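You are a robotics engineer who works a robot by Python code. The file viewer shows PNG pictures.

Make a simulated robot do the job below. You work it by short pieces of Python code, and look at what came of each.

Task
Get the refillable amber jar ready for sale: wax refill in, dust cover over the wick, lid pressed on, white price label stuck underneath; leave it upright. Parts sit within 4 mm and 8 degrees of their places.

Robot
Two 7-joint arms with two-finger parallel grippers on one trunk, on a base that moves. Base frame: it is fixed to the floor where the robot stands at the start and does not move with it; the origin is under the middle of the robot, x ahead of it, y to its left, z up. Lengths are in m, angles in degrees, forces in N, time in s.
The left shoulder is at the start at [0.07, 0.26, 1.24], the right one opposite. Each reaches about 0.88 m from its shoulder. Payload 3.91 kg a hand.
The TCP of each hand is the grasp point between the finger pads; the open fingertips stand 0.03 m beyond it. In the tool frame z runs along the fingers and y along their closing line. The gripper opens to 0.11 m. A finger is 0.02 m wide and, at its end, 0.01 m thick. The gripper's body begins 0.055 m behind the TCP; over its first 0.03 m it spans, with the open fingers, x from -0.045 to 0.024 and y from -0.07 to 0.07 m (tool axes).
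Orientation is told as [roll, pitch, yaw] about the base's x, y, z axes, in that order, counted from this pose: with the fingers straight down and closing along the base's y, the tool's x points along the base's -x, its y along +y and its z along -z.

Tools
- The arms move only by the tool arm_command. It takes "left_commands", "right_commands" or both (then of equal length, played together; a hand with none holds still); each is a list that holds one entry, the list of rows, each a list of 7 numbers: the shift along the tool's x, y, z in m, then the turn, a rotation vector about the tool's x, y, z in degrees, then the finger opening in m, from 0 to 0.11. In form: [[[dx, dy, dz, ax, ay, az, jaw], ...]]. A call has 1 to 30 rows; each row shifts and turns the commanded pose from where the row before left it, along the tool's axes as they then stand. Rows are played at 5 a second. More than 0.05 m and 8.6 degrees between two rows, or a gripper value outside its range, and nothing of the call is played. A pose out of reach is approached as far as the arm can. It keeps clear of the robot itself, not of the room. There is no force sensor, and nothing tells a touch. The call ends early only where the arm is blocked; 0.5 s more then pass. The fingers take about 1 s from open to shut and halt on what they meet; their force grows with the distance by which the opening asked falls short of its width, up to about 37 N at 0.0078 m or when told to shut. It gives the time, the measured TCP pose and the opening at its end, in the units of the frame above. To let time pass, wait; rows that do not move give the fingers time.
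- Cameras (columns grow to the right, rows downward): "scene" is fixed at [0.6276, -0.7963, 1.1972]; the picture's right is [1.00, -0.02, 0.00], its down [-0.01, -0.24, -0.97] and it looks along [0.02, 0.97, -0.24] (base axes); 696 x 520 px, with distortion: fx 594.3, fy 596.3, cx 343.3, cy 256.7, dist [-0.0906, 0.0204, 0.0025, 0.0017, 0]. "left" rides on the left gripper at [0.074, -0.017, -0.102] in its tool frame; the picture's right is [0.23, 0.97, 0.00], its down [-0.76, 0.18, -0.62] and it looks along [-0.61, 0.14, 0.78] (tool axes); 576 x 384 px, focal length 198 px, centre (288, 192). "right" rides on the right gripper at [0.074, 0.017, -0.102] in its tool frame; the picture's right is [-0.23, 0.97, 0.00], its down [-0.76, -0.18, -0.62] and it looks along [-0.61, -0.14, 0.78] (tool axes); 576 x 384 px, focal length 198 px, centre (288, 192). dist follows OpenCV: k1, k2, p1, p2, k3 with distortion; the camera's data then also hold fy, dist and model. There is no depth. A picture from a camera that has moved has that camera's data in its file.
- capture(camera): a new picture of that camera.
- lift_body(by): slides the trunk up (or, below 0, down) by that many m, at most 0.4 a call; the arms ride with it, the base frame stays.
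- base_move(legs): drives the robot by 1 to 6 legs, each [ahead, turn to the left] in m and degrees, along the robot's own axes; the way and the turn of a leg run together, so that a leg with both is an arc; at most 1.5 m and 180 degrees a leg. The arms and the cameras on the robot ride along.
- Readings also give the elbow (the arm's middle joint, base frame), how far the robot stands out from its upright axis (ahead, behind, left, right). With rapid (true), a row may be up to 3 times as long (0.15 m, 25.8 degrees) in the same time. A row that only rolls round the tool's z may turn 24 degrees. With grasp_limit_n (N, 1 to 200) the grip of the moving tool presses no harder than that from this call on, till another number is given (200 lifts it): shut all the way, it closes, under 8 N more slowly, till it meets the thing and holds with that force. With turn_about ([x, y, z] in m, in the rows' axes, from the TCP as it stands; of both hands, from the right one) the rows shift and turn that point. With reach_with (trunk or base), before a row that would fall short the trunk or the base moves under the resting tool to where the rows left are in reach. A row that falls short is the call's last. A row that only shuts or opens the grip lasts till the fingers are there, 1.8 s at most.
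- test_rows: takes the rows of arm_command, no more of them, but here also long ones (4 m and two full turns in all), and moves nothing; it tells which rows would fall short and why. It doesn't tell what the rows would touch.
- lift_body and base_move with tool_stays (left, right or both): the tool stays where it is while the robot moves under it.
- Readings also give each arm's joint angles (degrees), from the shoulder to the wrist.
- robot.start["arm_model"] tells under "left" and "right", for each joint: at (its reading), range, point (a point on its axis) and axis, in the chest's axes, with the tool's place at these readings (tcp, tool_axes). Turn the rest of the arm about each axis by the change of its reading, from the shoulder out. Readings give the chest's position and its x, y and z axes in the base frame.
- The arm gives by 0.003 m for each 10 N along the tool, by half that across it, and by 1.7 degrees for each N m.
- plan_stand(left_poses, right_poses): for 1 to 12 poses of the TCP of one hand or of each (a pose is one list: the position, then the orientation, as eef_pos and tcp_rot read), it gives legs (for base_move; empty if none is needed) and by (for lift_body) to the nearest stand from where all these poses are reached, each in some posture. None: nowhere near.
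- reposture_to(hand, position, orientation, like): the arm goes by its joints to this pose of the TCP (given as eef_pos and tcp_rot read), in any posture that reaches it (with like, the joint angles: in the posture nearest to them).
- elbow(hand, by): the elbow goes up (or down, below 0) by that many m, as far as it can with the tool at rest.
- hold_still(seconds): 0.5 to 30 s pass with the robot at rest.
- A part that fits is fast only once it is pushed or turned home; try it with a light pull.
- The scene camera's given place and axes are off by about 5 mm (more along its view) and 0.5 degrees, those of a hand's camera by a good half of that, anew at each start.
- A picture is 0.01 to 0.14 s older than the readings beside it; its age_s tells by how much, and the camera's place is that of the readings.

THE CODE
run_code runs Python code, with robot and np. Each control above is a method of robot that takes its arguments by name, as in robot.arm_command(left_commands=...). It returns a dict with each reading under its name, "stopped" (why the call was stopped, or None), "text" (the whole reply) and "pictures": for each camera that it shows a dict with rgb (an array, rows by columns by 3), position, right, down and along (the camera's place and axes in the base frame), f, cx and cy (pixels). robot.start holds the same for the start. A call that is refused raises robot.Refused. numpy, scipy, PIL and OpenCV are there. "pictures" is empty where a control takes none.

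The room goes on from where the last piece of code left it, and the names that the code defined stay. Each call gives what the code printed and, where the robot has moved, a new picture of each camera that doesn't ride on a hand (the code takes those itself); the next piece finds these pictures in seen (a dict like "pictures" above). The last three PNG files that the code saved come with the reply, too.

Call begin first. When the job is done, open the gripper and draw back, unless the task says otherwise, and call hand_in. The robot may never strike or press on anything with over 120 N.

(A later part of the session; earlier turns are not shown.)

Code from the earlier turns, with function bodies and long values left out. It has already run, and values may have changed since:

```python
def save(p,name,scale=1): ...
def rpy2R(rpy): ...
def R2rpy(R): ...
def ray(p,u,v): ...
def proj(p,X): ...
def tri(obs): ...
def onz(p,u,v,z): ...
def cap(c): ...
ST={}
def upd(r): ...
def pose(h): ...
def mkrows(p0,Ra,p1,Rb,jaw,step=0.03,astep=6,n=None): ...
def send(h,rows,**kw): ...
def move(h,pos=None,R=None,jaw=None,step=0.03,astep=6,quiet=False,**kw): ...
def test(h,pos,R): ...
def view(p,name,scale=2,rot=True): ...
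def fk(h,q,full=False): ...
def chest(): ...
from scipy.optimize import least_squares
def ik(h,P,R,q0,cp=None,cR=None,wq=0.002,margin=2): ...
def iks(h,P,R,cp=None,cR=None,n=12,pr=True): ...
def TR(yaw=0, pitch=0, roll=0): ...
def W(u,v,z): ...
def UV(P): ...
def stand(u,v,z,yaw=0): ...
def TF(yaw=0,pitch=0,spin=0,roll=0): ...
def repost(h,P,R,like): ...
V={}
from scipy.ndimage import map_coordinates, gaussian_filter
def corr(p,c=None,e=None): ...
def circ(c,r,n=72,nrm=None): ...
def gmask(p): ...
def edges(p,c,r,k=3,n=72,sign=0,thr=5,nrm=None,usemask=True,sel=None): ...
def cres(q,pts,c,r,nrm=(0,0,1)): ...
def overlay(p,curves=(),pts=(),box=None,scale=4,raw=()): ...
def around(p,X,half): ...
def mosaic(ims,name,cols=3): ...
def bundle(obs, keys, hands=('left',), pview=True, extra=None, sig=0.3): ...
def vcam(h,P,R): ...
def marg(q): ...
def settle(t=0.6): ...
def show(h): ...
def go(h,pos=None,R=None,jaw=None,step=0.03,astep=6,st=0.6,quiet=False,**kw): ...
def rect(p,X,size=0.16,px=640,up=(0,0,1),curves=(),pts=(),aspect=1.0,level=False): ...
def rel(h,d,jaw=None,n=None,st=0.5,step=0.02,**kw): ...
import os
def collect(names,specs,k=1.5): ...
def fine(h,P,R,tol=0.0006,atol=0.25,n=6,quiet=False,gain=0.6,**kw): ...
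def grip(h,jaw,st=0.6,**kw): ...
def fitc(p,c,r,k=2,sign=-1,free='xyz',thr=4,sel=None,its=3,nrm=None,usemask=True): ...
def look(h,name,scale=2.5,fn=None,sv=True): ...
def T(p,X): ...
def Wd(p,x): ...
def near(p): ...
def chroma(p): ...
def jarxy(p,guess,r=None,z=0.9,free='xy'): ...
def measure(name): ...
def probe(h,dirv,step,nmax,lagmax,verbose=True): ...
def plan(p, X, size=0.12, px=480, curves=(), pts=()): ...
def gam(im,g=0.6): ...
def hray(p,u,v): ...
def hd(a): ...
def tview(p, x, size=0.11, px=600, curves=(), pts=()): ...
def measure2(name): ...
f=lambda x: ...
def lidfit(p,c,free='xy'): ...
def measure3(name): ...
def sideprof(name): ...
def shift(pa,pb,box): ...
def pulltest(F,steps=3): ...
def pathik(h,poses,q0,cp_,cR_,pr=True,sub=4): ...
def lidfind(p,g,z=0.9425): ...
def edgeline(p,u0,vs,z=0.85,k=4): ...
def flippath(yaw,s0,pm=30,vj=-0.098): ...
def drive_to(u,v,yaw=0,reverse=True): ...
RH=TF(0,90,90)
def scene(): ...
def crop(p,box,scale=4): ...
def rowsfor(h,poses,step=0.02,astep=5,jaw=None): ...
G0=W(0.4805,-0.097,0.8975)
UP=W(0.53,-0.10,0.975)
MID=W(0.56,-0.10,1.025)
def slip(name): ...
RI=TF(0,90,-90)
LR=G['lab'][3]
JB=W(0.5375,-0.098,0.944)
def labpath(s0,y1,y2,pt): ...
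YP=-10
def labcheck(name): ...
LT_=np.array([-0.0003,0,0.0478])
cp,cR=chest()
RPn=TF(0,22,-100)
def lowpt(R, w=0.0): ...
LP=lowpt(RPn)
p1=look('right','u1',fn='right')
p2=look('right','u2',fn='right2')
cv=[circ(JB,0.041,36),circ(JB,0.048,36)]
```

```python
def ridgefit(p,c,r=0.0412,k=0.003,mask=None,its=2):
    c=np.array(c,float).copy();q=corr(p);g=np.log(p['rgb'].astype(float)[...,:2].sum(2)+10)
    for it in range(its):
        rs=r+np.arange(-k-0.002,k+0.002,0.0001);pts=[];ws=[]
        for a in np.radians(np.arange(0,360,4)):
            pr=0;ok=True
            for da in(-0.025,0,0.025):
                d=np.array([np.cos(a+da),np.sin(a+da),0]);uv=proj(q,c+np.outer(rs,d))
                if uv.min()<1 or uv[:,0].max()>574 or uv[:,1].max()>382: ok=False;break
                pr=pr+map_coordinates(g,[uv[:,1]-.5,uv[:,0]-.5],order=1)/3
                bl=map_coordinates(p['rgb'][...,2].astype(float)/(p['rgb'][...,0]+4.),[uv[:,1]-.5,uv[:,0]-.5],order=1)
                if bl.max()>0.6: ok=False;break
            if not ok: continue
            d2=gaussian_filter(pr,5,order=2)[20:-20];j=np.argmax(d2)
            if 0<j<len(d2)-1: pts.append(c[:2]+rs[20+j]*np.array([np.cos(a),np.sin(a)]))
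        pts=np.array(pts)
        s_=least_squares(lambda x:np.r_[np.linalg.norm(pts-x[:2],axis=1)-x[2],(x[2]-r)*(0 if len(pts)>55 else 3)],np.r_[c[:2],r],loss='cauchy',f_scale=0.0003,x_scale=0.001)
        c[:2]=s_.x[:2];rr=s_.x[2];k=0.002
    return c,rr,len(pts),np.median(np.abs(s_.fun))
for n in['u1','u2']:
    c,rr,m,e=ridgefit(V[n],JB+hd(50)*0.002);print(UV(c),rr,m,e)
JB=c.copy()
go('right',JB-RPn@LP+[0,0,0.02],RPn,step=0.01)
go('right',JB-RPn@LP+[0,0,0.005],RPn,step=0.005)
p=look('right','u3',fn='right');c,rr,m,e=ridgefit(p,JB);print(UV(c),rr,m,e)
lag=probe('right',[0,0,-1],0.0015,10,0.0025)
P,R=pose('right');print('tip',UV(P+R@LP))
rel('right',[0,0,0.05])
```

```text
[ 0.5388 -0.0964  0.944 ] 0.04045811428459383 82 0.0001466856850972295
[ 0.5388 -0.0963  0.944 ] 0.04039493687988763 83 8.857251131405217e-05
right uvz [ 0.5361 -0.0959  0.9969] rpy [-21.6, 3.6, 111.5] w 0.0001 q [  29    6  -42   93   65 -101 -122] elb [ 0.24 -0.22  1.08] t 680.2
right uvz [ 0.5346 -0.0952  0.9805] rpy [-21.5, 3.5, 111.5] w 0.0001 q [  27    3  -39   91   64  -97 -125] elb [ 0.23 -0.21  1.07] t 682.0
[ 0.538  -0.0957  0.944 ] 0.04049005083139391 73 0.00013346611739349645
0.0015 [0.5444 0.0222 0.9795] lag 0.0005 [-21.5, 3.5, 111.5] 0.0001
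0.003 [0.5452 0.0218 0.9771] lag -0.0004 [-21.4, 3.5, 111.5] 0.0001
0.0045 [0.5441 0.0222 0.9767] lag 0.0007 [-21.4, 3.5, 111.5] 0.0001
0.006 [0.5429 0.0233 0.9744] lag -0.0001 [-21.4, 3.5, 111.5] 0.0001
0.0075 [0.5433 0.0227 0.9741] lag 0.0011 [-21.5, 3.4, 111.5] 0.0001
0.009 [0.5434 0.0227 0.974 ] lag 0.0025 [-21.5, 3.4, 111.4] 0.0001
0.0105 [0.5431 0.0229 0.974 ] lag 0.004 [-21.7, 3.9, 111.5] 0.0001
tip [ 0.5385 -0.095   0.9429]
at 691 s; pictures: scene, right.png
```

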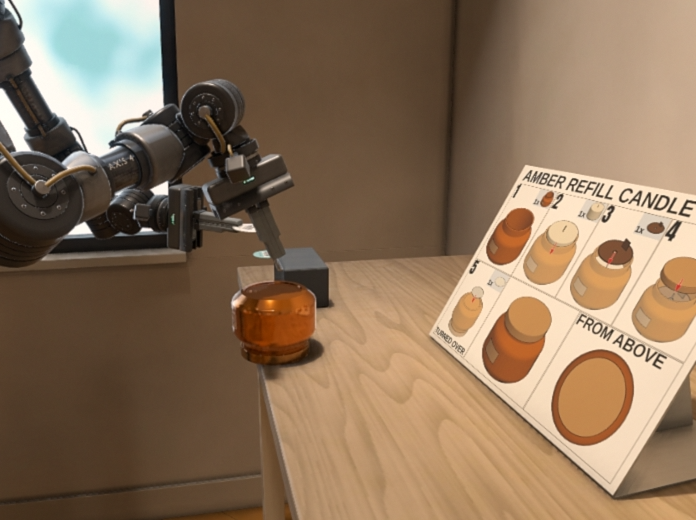

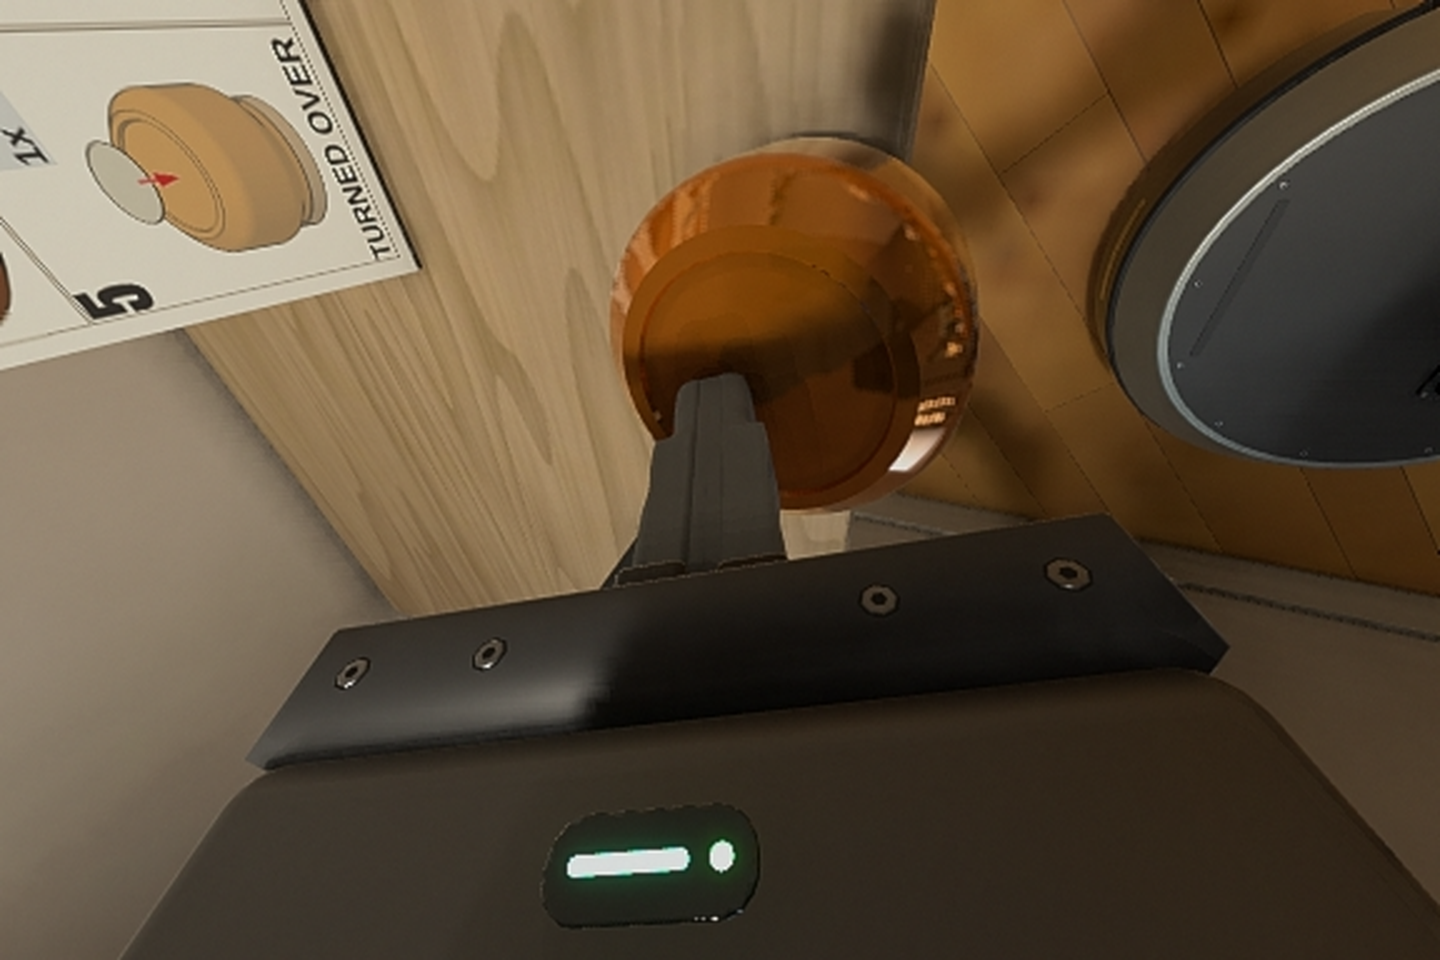

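```python
JB=np.r_[W(0.5385,-0.0962,0)[:2],0.944];FZ=0.9422
go('right',JB-RPn@LP+[0,0,0.065],RPn,step=0.01)
YL=-70;RLb=TF(YL,74,-90)
FE=LT_+[0,0,LR]
def ltarget(h,d=np.zeros(3)): return np.r_[(JB+hd(YL)*LR)[:2],FZ+h]-RLb@FE+d
test('left',ltarget(0.03),RLb)
go('left',ltarget(0.045)-hd(YL)*0.06,RLb,step=0.012,astep=4)
go('left',ltarget(0.02),RLb,step=0.008)
pr=look('right','v1',fn='right');pl=look('left','v1l',fn='left')
lc=Wd(pl,LT_)
mosaic([gam(plan(pr,JB,0.14,700,curves=[circ(JB,0.0405,36),circ(lc,LR,nrm=pl['R'][:,1])]),0.8),gam(rect(pl,JB,0.14,700,level=True,curves=[circ(JB,0.0405,36),circ(JB,0.0473,36)]),0.8)],'m.png',2)
```

```text
right uvz [ 0.5353 -0.0936  1.0395] rpy [-21.5, 3.8, 111.5] w 0.0001 q [  36   11  -50   99   64 -110 -113] elb [ 0.27 -0.25  1.1 ] t 692.6
every row is in reach
left uvz [0.5012 0.0037 1.0094] rpy [-74.3, 0.2, 32.4] w 0.0 q [ 45  23 -80  87  -7   1 138] elb [0.29 0.44 1.15] t 695.9
left uvz [ 0.5226 -0.0547  0.9833] rpy [-73.8, 0.0, 32.6] w 0.0 q [ 45  12 -80  72  -8   4 136] elb [0.31 0.37 1.13] t 698.8
at 699 s; pictures: scene, right.png, left.png, m.png
```

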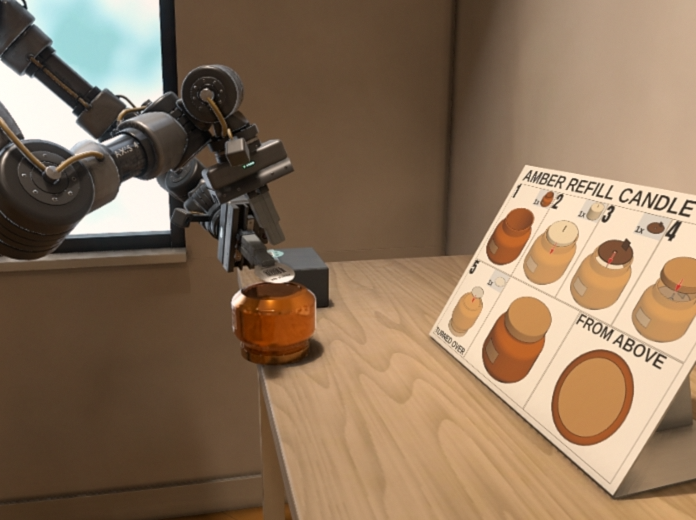

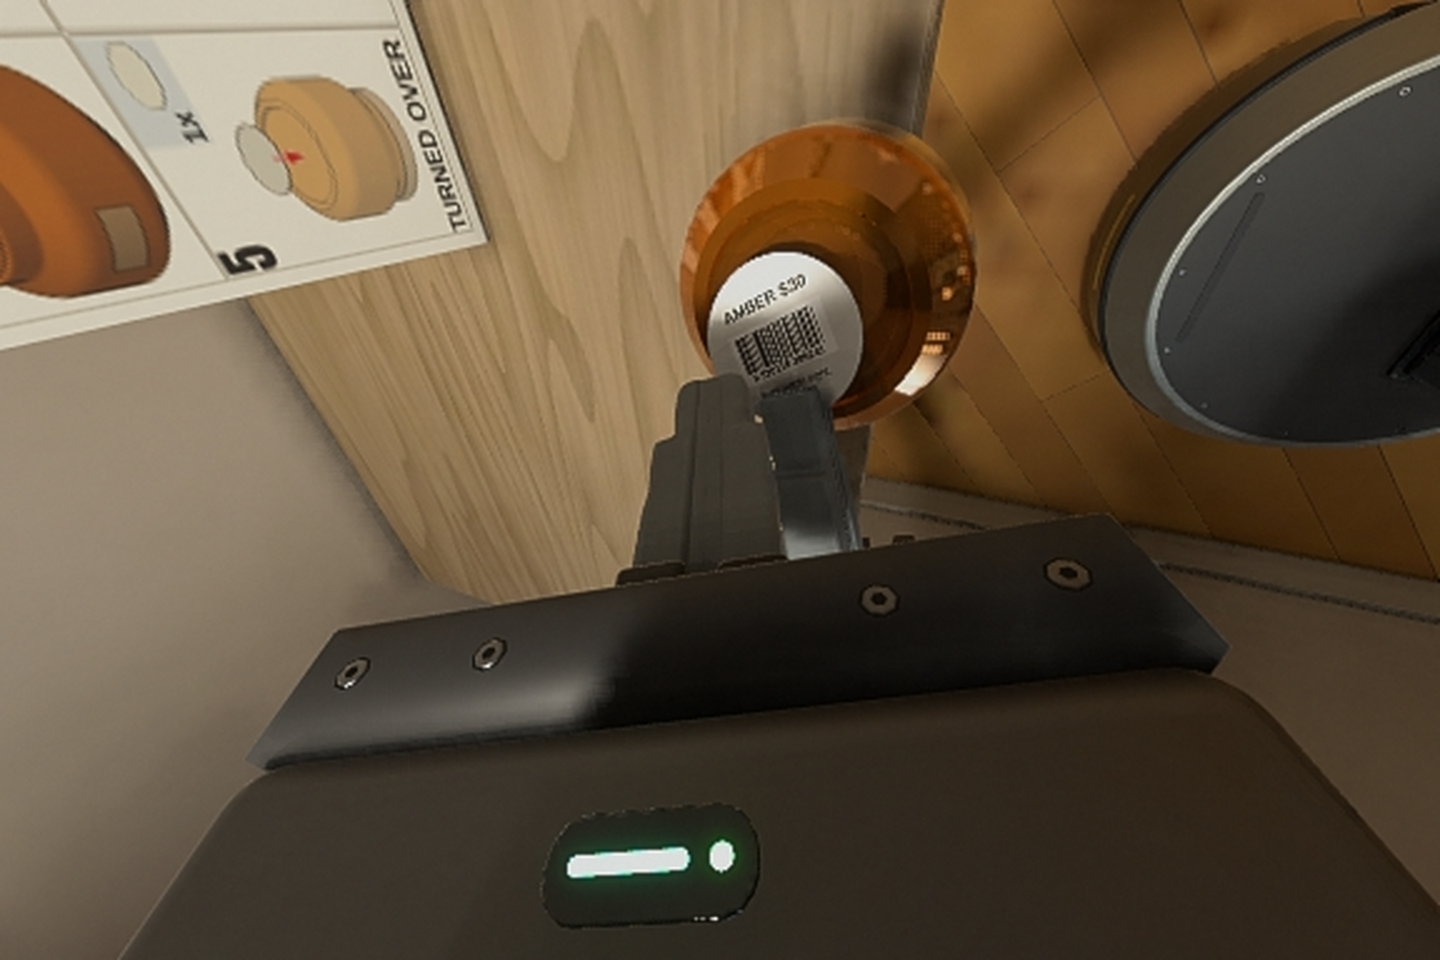

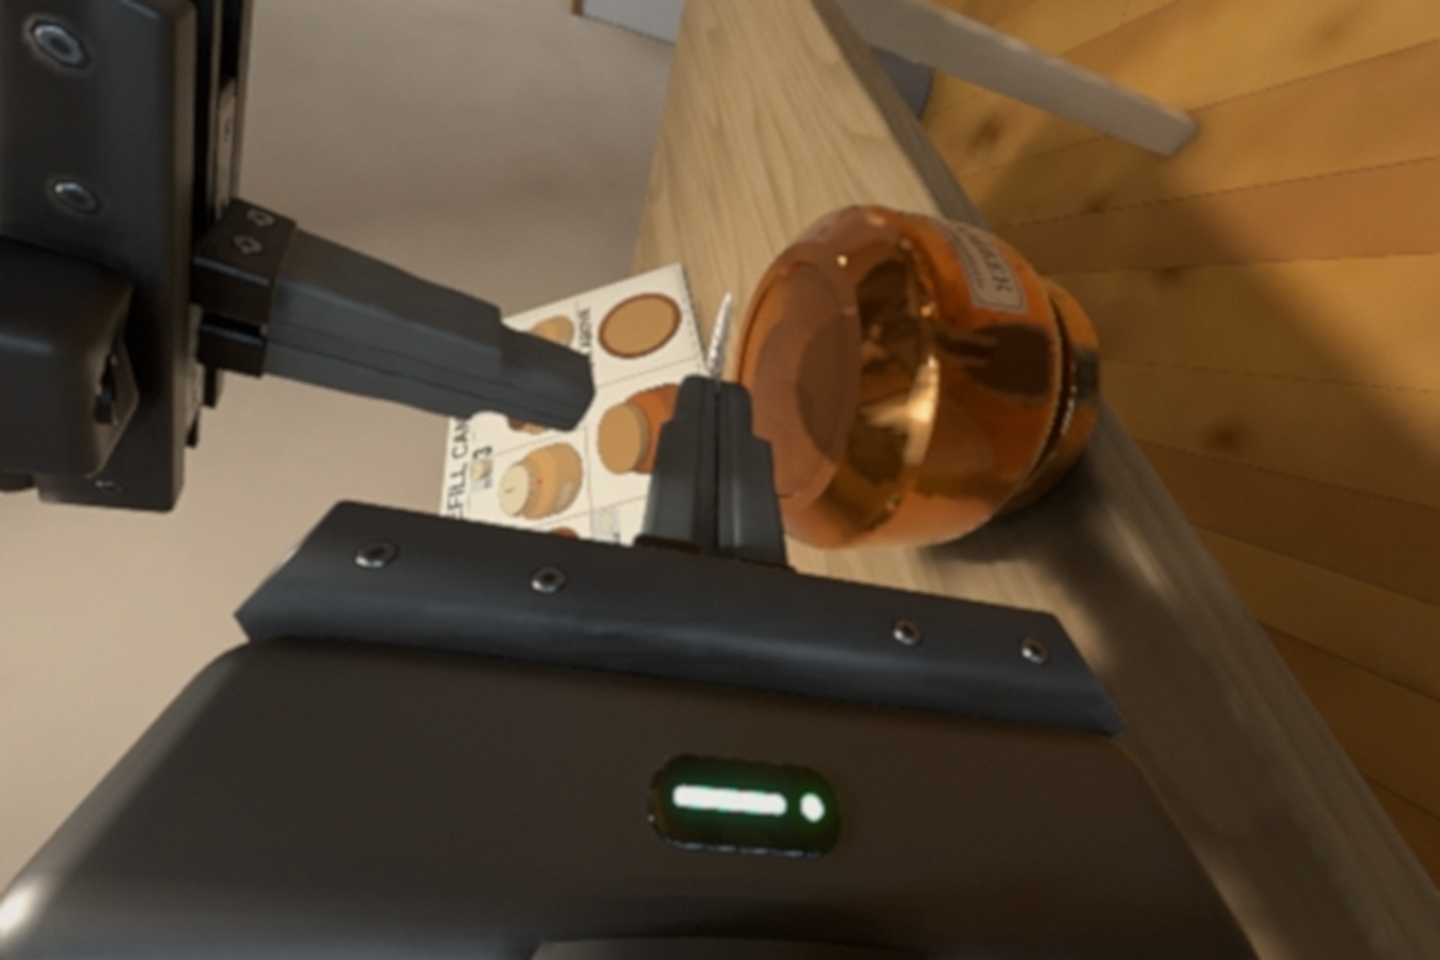

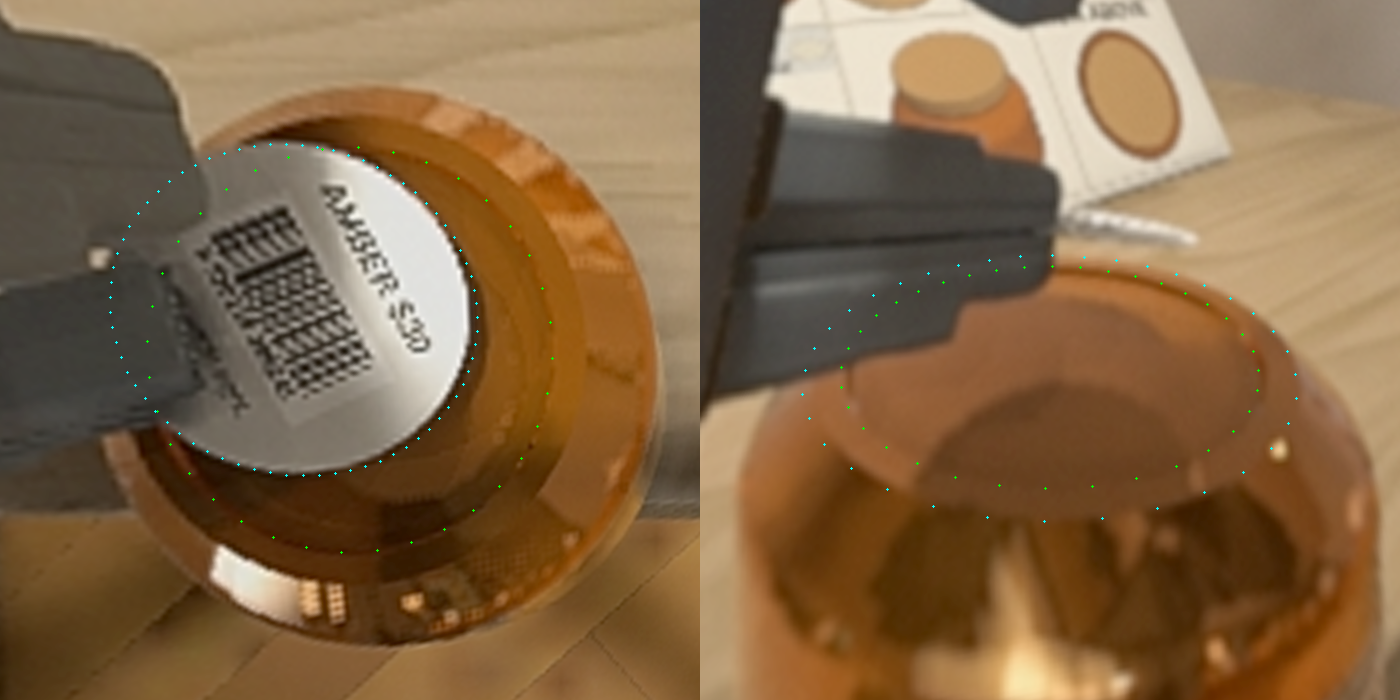

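```python
def labmeas(name,show_=True,flat=False):
    pr=look('right',name,sv=False);pl=look('left',name+'l',sv=False)
    jc,rr,m,e=ridgefit(pr,JB,r=0.0405)
    lc=Wd(pl,LT_);nrm=pl['R'][:,1]
    cpx=proj(corr(pr),lc)[0];fpx=proj(corr(pr),lc+hd(YL)*0.02)[0]-cpx;fpx/=np.linalg.norm(fpx)
    c2,_,n2,e2=fitc(pr,lc,LR,k=3,sign=-1,free='xy',nrm=nrm,sel=lambda uv,N:N@fpx>-0.25,usemask=False)
    far=c2+pl['R'][:,2]*LR;land=far-hd(YL)*LR
    d=(jc-land)[:2]
    print('recess',UV(jc)[:2],m,'label fit-model',((c2-lc)*1000).round(1),n2,e2,'need (u,v) mm',(UV(np.r_[d,0])[:2]*1000).round(1),'far z-floor mm',round((far[2]-FZ)*1000,1),R2rpy(pl['R']).round(1))
    if show_: mosaic([gam(plan(pr,JB,0.12,700,curves=[circ(jc,0.0405,36),circ(np.r_[jc[:2],FZ],LR,36)]),0.8),gam(rect(pl,JB,0.12,700,level=True),0.8)],'m.png',2)
    return d,far[2]-FZ
d,h=labmeas('v2')
rel('left',np.r_[d*0.7,0.005-h],step=0.005,st=0.7)
d,h=labmeas('v2')
for i in range(2):
    rel('left',np.r_[d*0.5,(0.0025-h)*0.6],st=0.7)
    d,h=labmeas('v2')
```

```text
recess [ 0.5385 -0.0961] 51 label fit-model [0.2 1.7 0. ] 61 0.04 need (u,v) mm [-1.4 -1. ] far z-floor mm 19.4 [-73.9  -0.   32.6]
recess [ 0.5385 -0.0966] 61 label fit-model [1.3 0.9 0. ] 69 0.04 need (u,v) mm [-0.1 -0.8] far z-floor mm 4.3 [-73.9   0.   32.4]
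recess [ 0.5385 -0.0966] 60 label fit-model [1.3 1.  0. ] 69 0.04 need (u,v) mm [-0.2 -0.8] far z-floor mm 4.3 [-73.9   0.   32.4]
recess [ 0.5386 -0.0966] 59 label fit-model [0.2 0.7 0. ] 69 0.05 need (u,v) mm [-1.2  0.3] far z-floor mm 3.1 [-73.8  -0.   32.4]
at 703 s; pictures: scene, m.png
```

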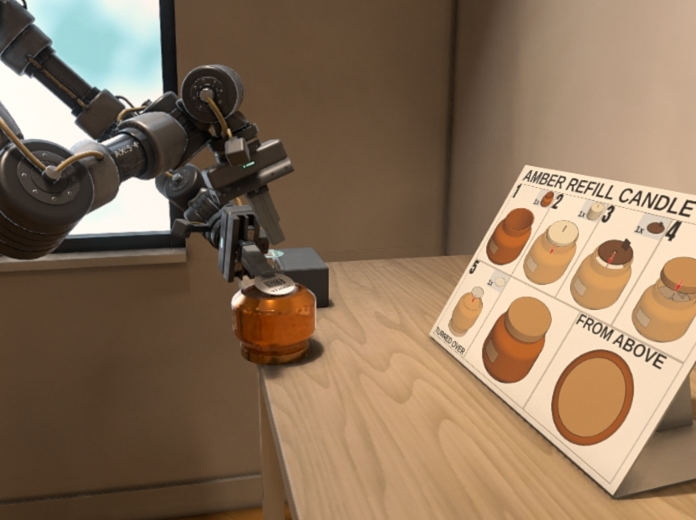

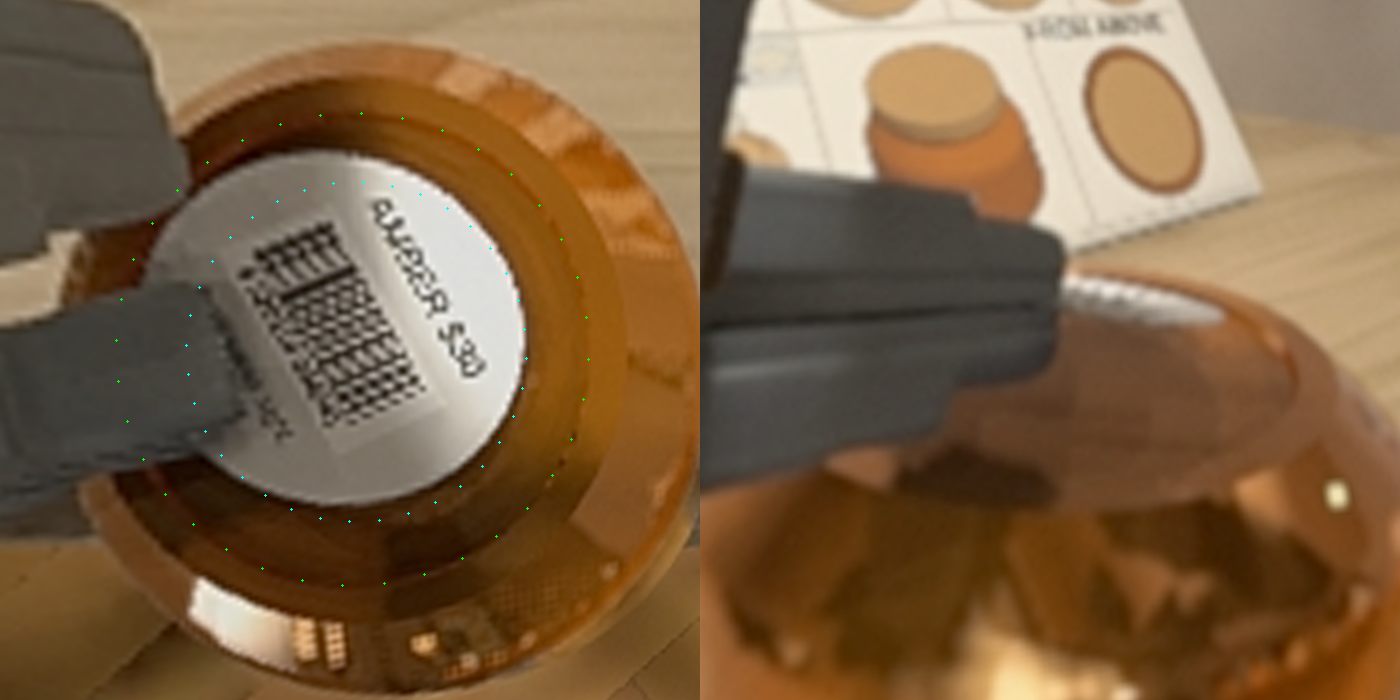

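```python
rel('left',np.r_[d*0.6,-0.0015],st=0.7)
d,h=labmeas('v3',False)
rel('left',np.r_[d*0.3,-min(0.002,max(h,0)+0.0003)],st=0.7)
d,h=labmeas('v4');show('left')
```

```text
recess [ 0.5386 -0.0966] 61 label fit-model [-0.   1.4  0. ] 69 0.06 need (u,v) mm [-0.1  0. ] far z-floor mm 1.3 [-73.8   0.   32.5]
recess [ 0.5386 -0.0966] 64 label fit-model [0.5 1.1 0. ] 69 0.08 need (u,v) mm [-0.   0.3] far z-floor mm 0.9 [-73.8   0.   32.4]
left uvz [ 0.5212 -0.0561  0.9647] rpy [-73.8, 0.0, 32.4] w 0.0 q [ 44  11 -82  68  -5   7 135] elb [0.3  0.36 1.13] t 705.1
at 705 s; pictures: scene, m.png
```

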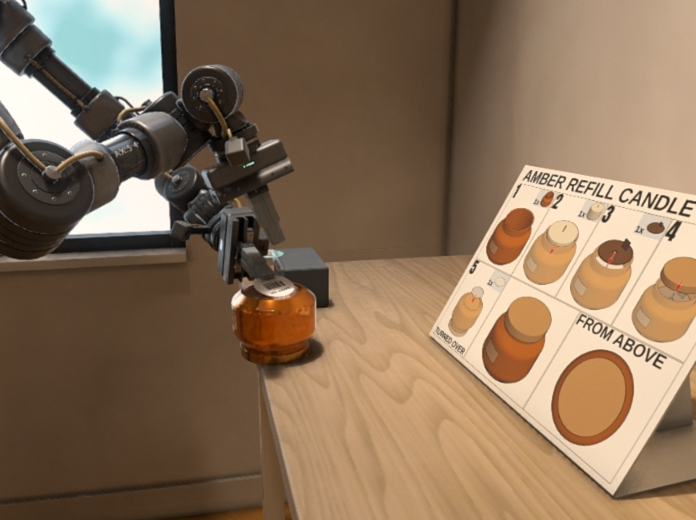

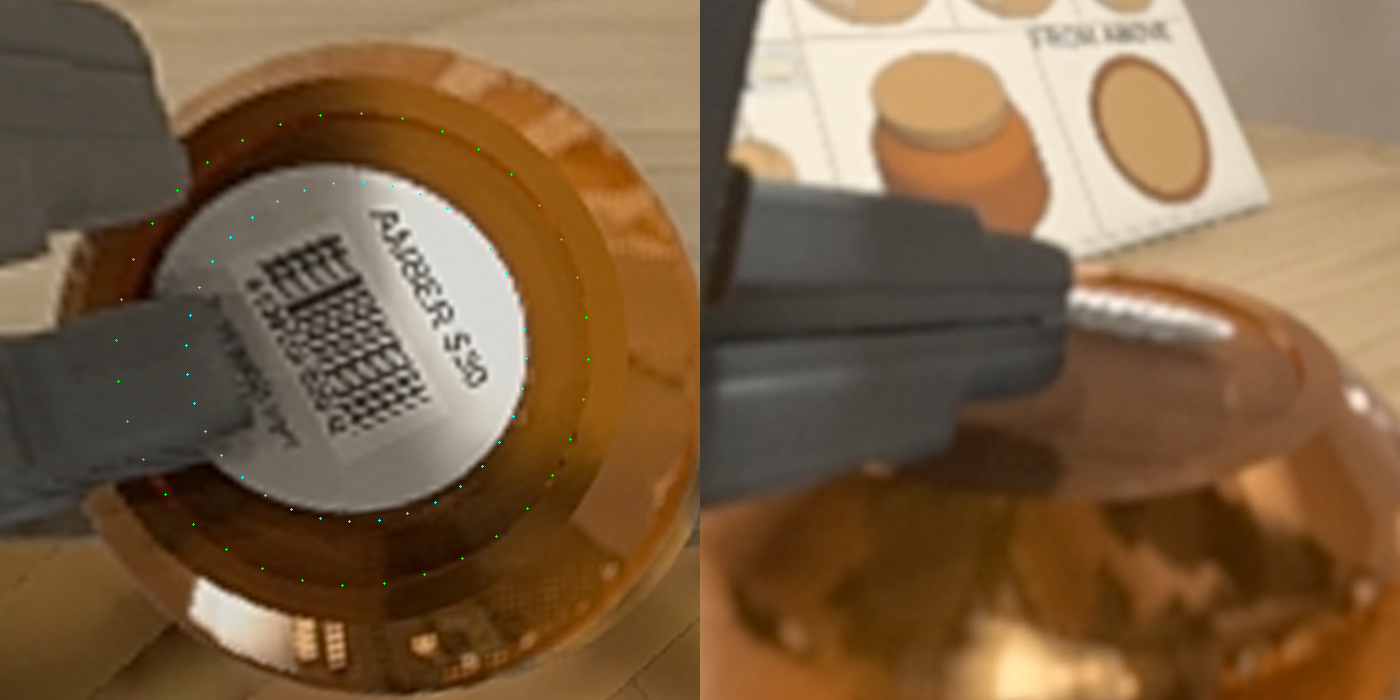

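```python
rel('left',[0,0,-0.0006],st=0.7)
d,h=labmeas('v5',False)
grip('left',0.004,grasp_limit_n=200)
d,h=labmeas('v6');os.rename('m.png','m1.png')
P,R=pose('left')
rel('left',-R[:,2]*0.003+[0,0,0.0005],n=2,st=0.7)
d,h=labmeas('v7')
print(shift(V['v5'],V['v6'],(300,104,345,140)),shift(V['v6'],V['v7'],(300,104,345,140)))
```

```text
recess [ 0.5386 -0.0967] 67 label fit-model [-0.2  1.7  0. ] 69 0.05 need (u,v) mm [-0.5 -0. ] far z-floor mm -0.7 [-73.9  -0.   32.5]
width 0.004
recess [ 0.5386 -0.0967] 66 label fit-model [0.4 1.3 0. ] 69 0.09 need (u,v) mm [-0.2  0.1] far z-floor mm -1.1 [-73.9  -0.   32. ]
recess [ 0.5386 -0.0967] 66 label fit-model [ 2.1 -1.7  0. ] 69 0.14 need (u,v) mm [0.4 0.3] far z-floor mm 0.9 [-73.9   0.   32. ]
[ 0.2  -0.39] [0.04 0.24]
at 709 s; pictures: scene, m1.png, m.png
```

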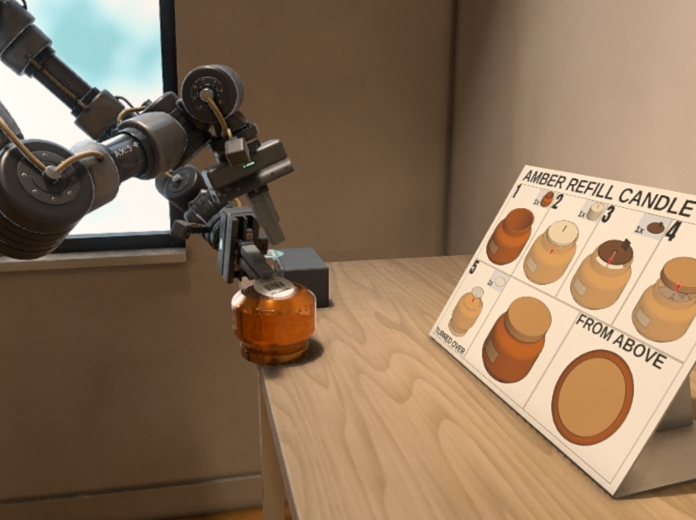

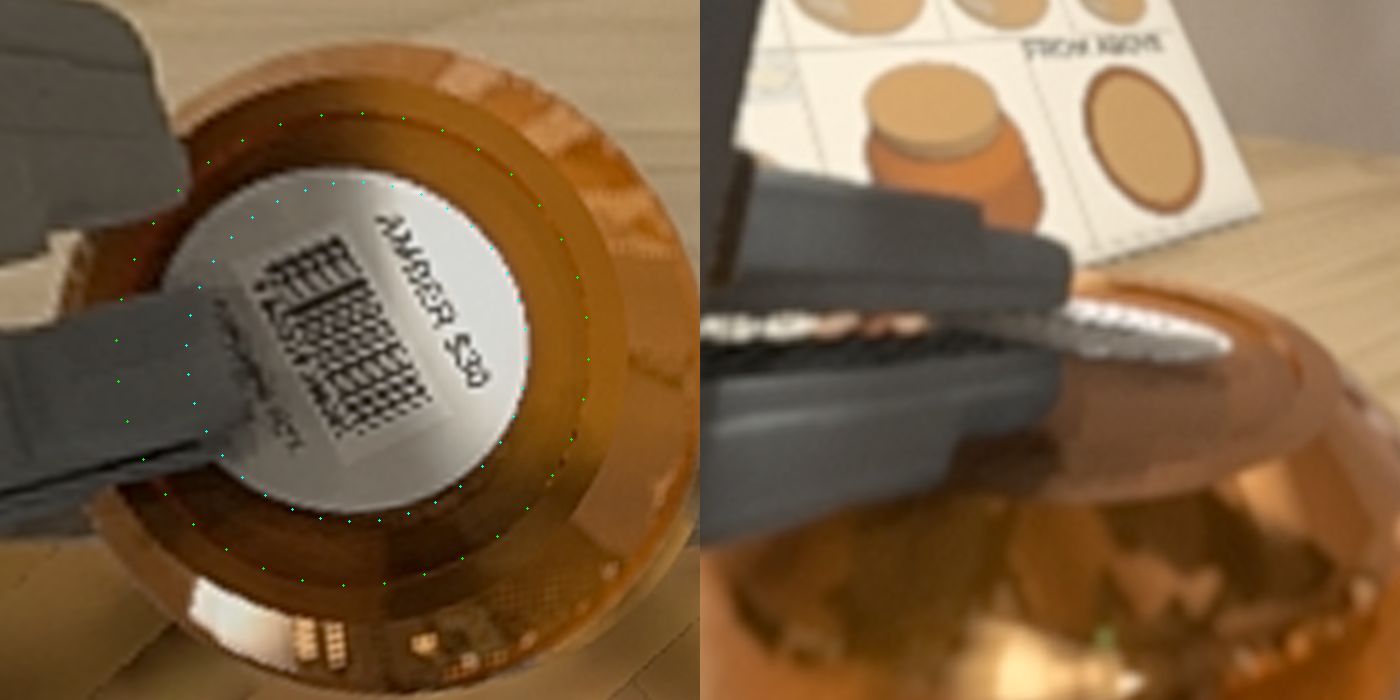

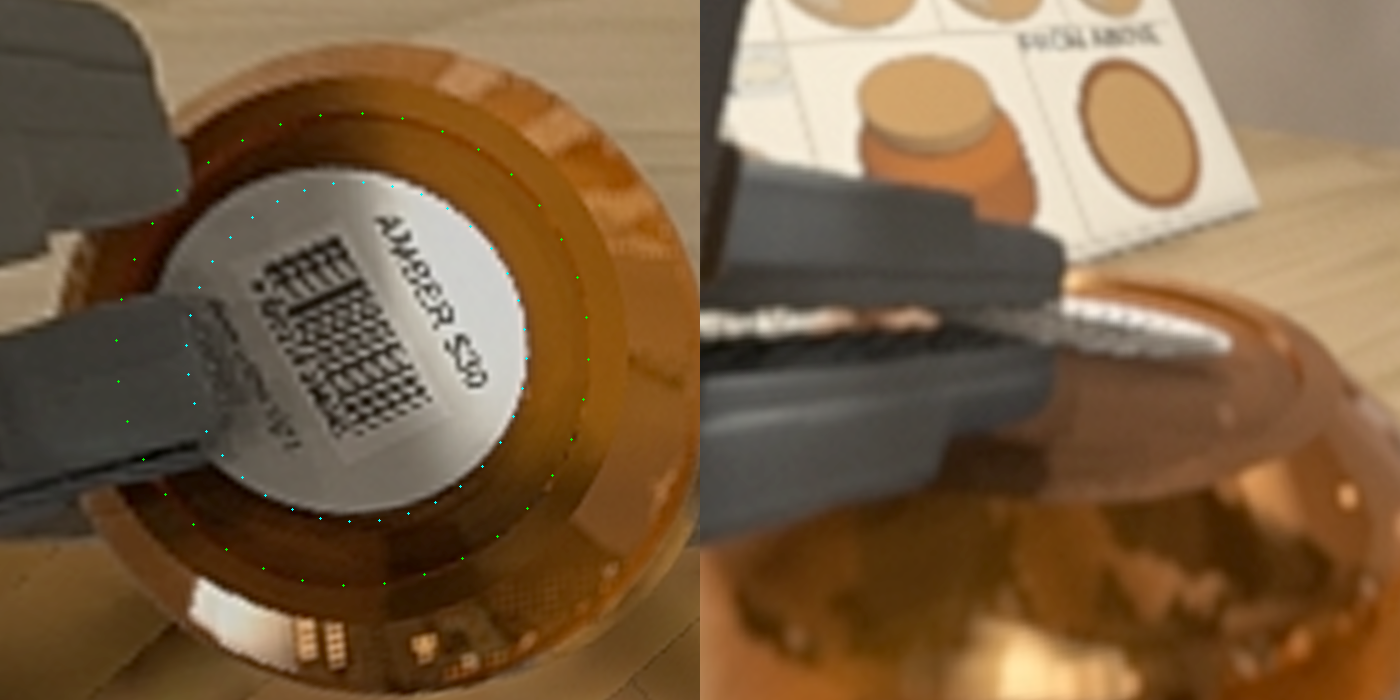

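```python
prev=V['v7']
for i in range(4):
    P,R=pose('left')
    rel('left',-R[:,2]*0.0035,n=2,st=0.6)
    pr=look('right','w%d'%i,sv=False);sft=shift(prev,pr,(300,104,345,140));print(i,sft);prev=pr
    if sft is not None and sft[1]>1.2: break
pl=look('left','wl',sv=False)
jc,rr,m,e=ridgefit(pr,JB,r=0.0405)
c2,r2,n2,e2=fitc(pr,np.r_[jc[:2],FZ+0.0005],LR,k=3,sign=-1,free='xyr',usemask=False)
print('label-recess mm',(UV(c2-jc)[:2]*1000).round(1),r2,n2,e2)
mosaic([gam(plan(pr,JB,0.12,700,curves=[circ(jc,0.0405,36),circ(np.r_[jc[:2],FZ],LR,36)]),0.8),gam(rect(pl,JB,0.12,700,level=True,curves=[circ(np.r_[jc[:2],FZ],LR,36)]),0.8)],'m.png',2)
```

```text
0 [0.07 0.41]
1 [0.14 0.75]
2 [ 1.73 -1.08]
3 [-0.03 -0.02]
label-recess mm [-0.9  1. ] 0.029226541280937428 120 0.05
at 715 s; pictures: scene, m.png
```

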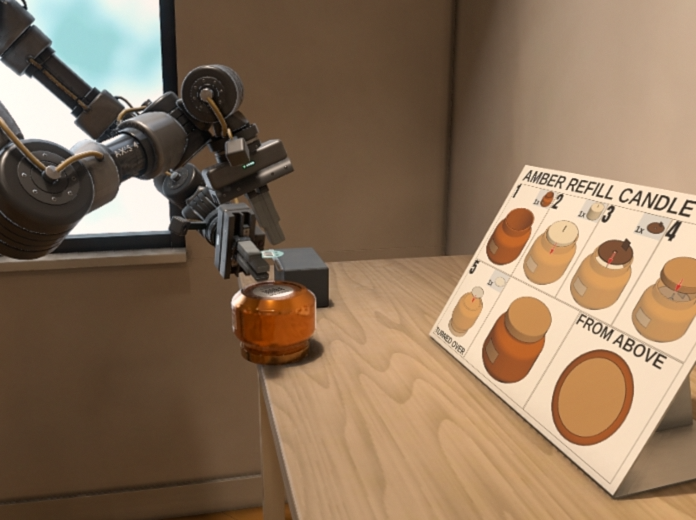

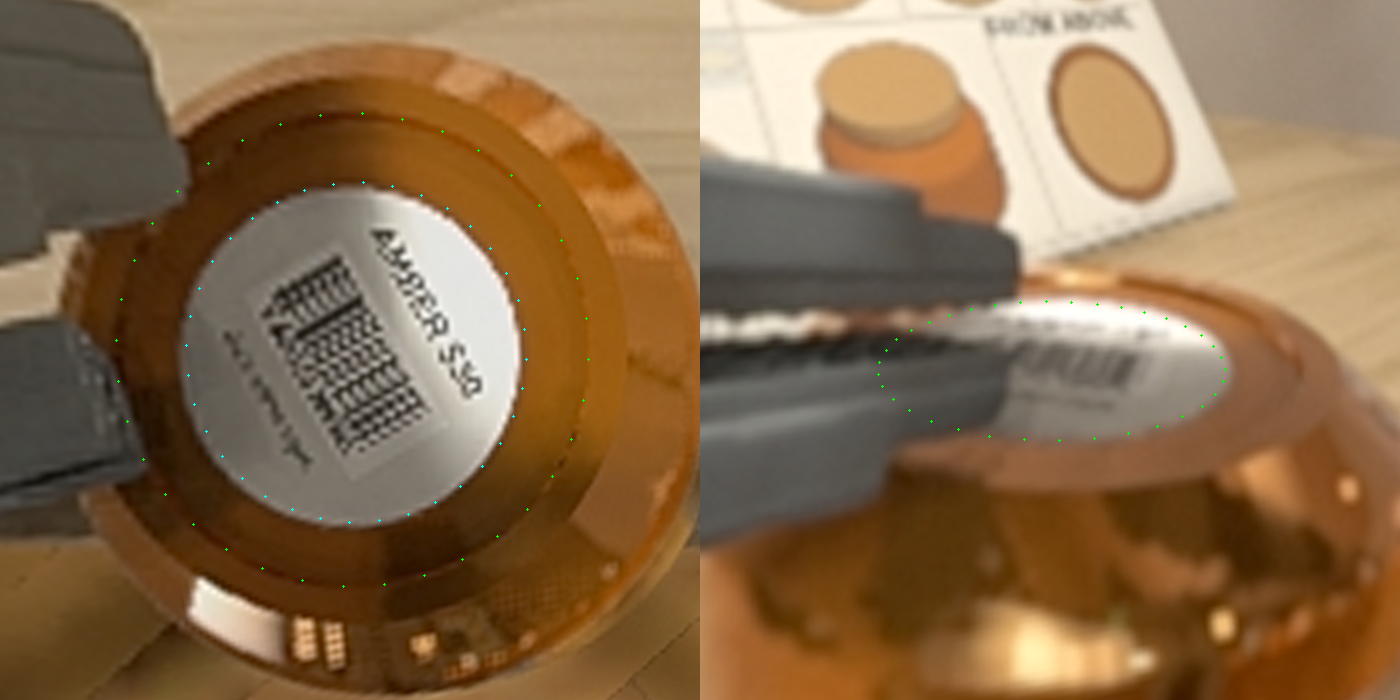

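```python
P,R=pose('left')
rel('left',-R[:,2]*0.05+[0,0,0.02],step=0.01)
go('left',W(0.44,0.10,1.02),TF(-55,78,-90),step=0.015)
LC=np.r_[c2[:2],FZ+0.0008]
def presspt(off,lagmax=0.0045):
    X=LC+off
    go('right',X-RPn@LP+[0,0,0.008],RPn,step=0.01,quiet=True)
    P0=pose('right')[0];gap=(P0+RPn@LP)[2]-X[2]
    rel('right',[0,0,-(gap-0.001)],n=3)
    P1=pose('right')[0];lag0=(gap-0.001)-(P0[2]-P1[2])
    lag=probe('right',[0,0,-1],0.0025,5,lagmax,verbose=False)
    settle(1.0);P,R=pose('right');print('tip',UV(P+R@LP),'lag',round(lag,4))
    rel('right',[0,0,lag+0.008],n=3)
presspt(np.zeros(3),0.005)
go('right',JB-RPn@LP+[0,0,0.065],RPn,step=0.01)
def labfinal(name):
    pr=look('right',name,sv=False)
    jc,rr,m,e=ridgefit(pr,JB,r=0.0405)
    c2,r2,n2,e2=fitc(pr,np.r_[jc[:2],FZ+0.0005],LR,k=3,sign=-1,free='xyr',usemask=False)
    print('jar',UV(jc),'label-recess mm',(UV(c2-jc)[:2]*1000).round(1),r2,n2,e2)
    mosaic([gam(plan(pr,JB,0.12,700,curves=[circ(jc,0.0405,36),circ(np.r_[jc[:2],FZ],LR,36)]),0.8)],'m.png',1)
labfinal('x1')
```

```text
left uvz [0.4398 0.0959 1.0172] rpy [-78.0, -0.1, 47.4] w 0.004 q [ 30  37 -77 108  10 -11 129] elb [0.2  0.52 1.12] t 719.8
tip [ 0.5393 -0.0939  0.9424] lag 0.0053
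right uvz [ 0.5356 -0.0955  1.0402] rpy [-21.7, 3.5, 111.4] w 0.0001 q [  35   11  -49   99   63 -109 -114] elb [ 0.27 -0.25  1.1 ] t 731.3
jar [ 0.5387 -0.0958  0.944 ] label-recess mm [-0.9  1. ] 0.029418844462302567 120 0.06
at 731 s; pictures: scene, m.png
```

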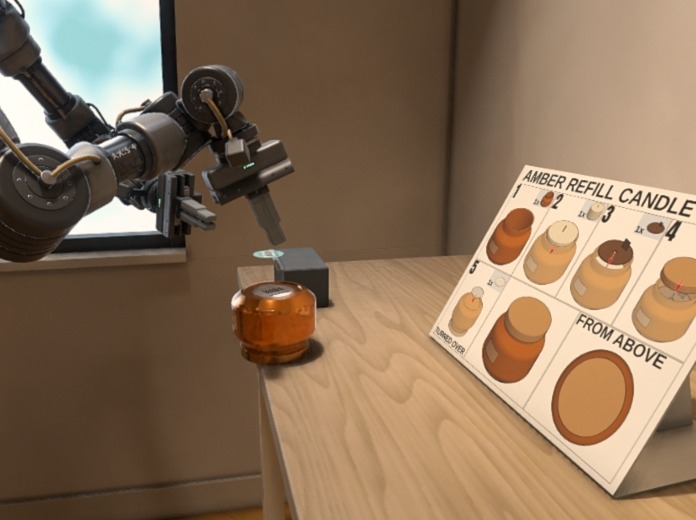

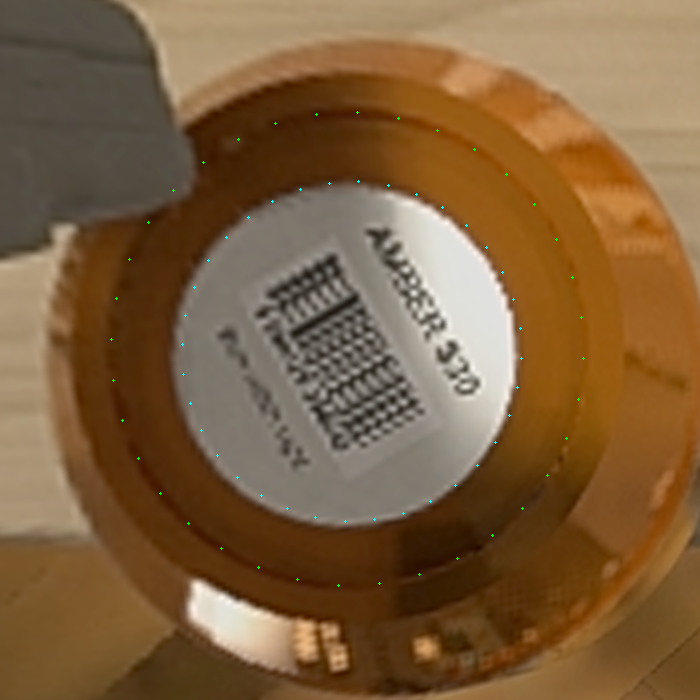

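```python
for off in [hd(0)*0.018,hd(90)*0.014,hd(-90)*0.014,hd(180)*0.011]:
    presspt(off,0.003)
presspt(hd(0)*0.003,0.0105)
go('right',JB-RPn@LP+[0,0,0.065],RPn,step=0.01)
labfinal('x2')
```

```text
tip [ 0.5543 -0.0969  0.9418] lag 0.0045
tip [ 0.5379 -0.0816  0.9418] lag 0.0045
tip [ 0.5406 -0.1098  0.9436] lag 0.0044
tip [ 0.5262 -0.0946  0.9417] lag 0.0034
tip [ 0.541  -0.0963  0.9418] lag 0.0097
right uvz [ 0.5349 -0.0995  1.0409] rpy [-21.7, 3.6, 111.5] w 0.0001 q [  35   11  -50   99   64 -110 -114] elb [ 0.26 -0.25  1.1 ] t 777.8
jar [ 0.5377 -0.0957  0.944 ] label-recess mm [-0.9  1.1] 0.029353269713378642 120 0.04
at 778 s; pictures: scene, m.png
```

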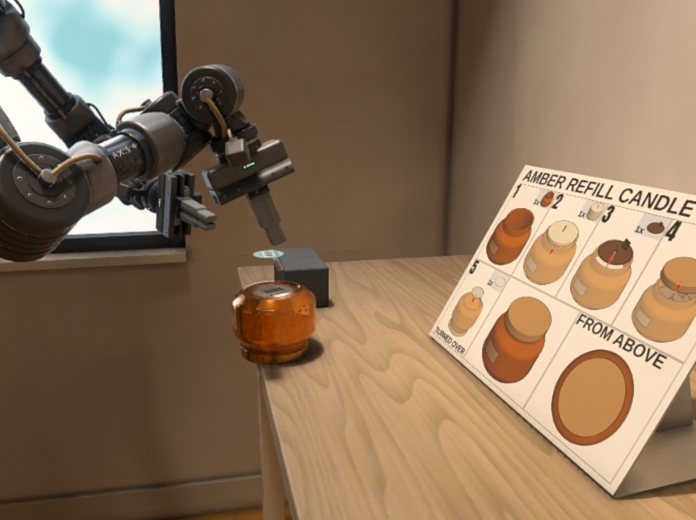

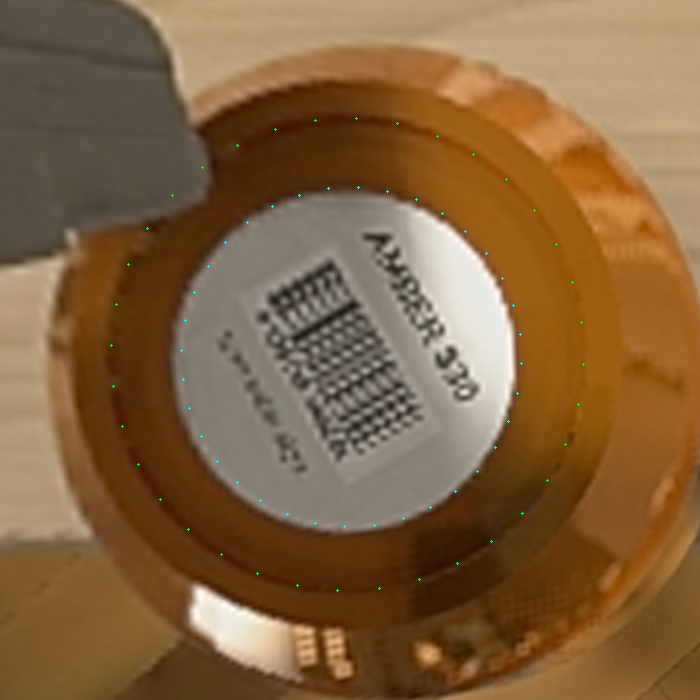

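```python
go('left',W(0.42,0.20,1.02),TF(-40,80,-90))
go('right',W(0.45,-0.12,1.07),TF(0,60,-92),jaw=0.11)
go('right',W(0.41,-0.0965,1.0),RI)
go('right',W(0.415,-0.0965,0.897),RI,step=0.02)
fine('right',W(0.445,-0.0965,0.8975),RI,tol=0.001,n=3)
rel('right',hd(0)*(0.473-UV(pose('right')[0])[0]),step=0.005);show('right')
fine('right',W(0.4805,-0.0965,0.8975),RI,tol=0.0012,n=3);show('right')
sc=scene();pr=look('right','y0',fn='right');print(shift(V['q9'],pr,(240,152,292,215)))
mosaic([gam(crop(sc,(150,260,350,400),5),0.7)],'m.png',1)
FB=[(W(0.485,-0.098,0.945),RI),(UP,RI),(MID,TF(0,30,-90)),(MID,TF(0,30,0)),(MID,TF(0,30,90)),(UP,RH),(G0,RH)]
rows=rowsfor('right',FB,0.1,15);print(len(rows));print(robot.test_rows(right_commands=[rows])['text'])
```

```text
left uvz [0.4195 0.2039 1.0213] rpy [-79.9, 0.0, 62.1] w 0.004 q [ 19  48 -74 116  26 -12 125] elb [0.13 0.58 1.14] t 779.8
right uvz [ 0.4489 -0.119   1.0708] rpy [-60.1, 1.8, 103.6] w 0.1096 q [  90   22 -145  130    8  -94   39] elb [ 0.39 -0.33  1.37] t 782.4
!! right hand out of reach, approached as far as the arm can: row 3 (row 3: joint 3, 6 at its end (1 is at the shoulder); short by 0.003 m and 1.0 degrees)
right uvz [ 0.4283 -0.105   1.0314] rpy [-76.6, 1.1, 102.5] w 0.1096 q [  78   11 -147  121  -20 -115   74] elb [ 0.39 -0.26  1.29] t 784.1
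!! right hand out of reach, approached as far as the arm can: row 1 (row 1: joint 3, 6 at its end (1 is at the shoulder); short by 0.01 m and 1.0 degrees)
right uvz [ 0.429  -0.1045  1.0209] rpy [-77.3, 0.9, 102.9] w 0.1096 q [  77   10 -147  119  -22 -115   76] elb [ 0.39 -0.26  1.29] t 785.4
!! right hand out of reach, approached as far as the arm can: row 5 (row 5: joint 3, 6 at its end (1 is at the shoulder); short by 0.008 m and 2.0 degrees)
!! right hand out of reach, approached as far as the arm can: row 4 (row 4: joint 3, 6 at its end (1 is at the shoulder); short by 0.008 m and 1.0 degrees)
!! right hand out of reach, approached as far as the arm can: row 4 (row 4: joint 3, 6 at its end (1 is at the shoulder); short by 0.007 m and 1.0 degrees)
fine 2 err mm [ 0.6 -3.1 47.6] deg [-1.51  5.5   0.08]
right uvz [ 0.4727 -0.0978  0.9431] rpy [-84.1, 0.3, 102.3] w 0.1097 q [  67    4 -148   93  -39 -110   97] elb [ 0.37 -0.21  1.22] t 793.4
fine 2 err mm [ 0.6 -1.3  0.7] deg [-0.06  0.29 -0.3 ]
right uvz [ 0.4808 -0.0979  0.8982] rpy [-89.7, 0.0, 102.0] w 0.1096 q [  56   -1 -147   72  -56 -110  116] elb [ 0.33 -0.18  1.17] t 797.7
[  3.76 -15.76]
23
right hand would fall short: row 15, 16, 17, 18 (row 15: joint 5, 7 at its end (1 is at the shoulder); short by 0.002 m and 12.0 degrees; another posture of the arm reaches the last pose; with reach_with the robot looks for a place from which the rows are in reach)
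at 798 s; pictures: scene, right.png, m.png
```

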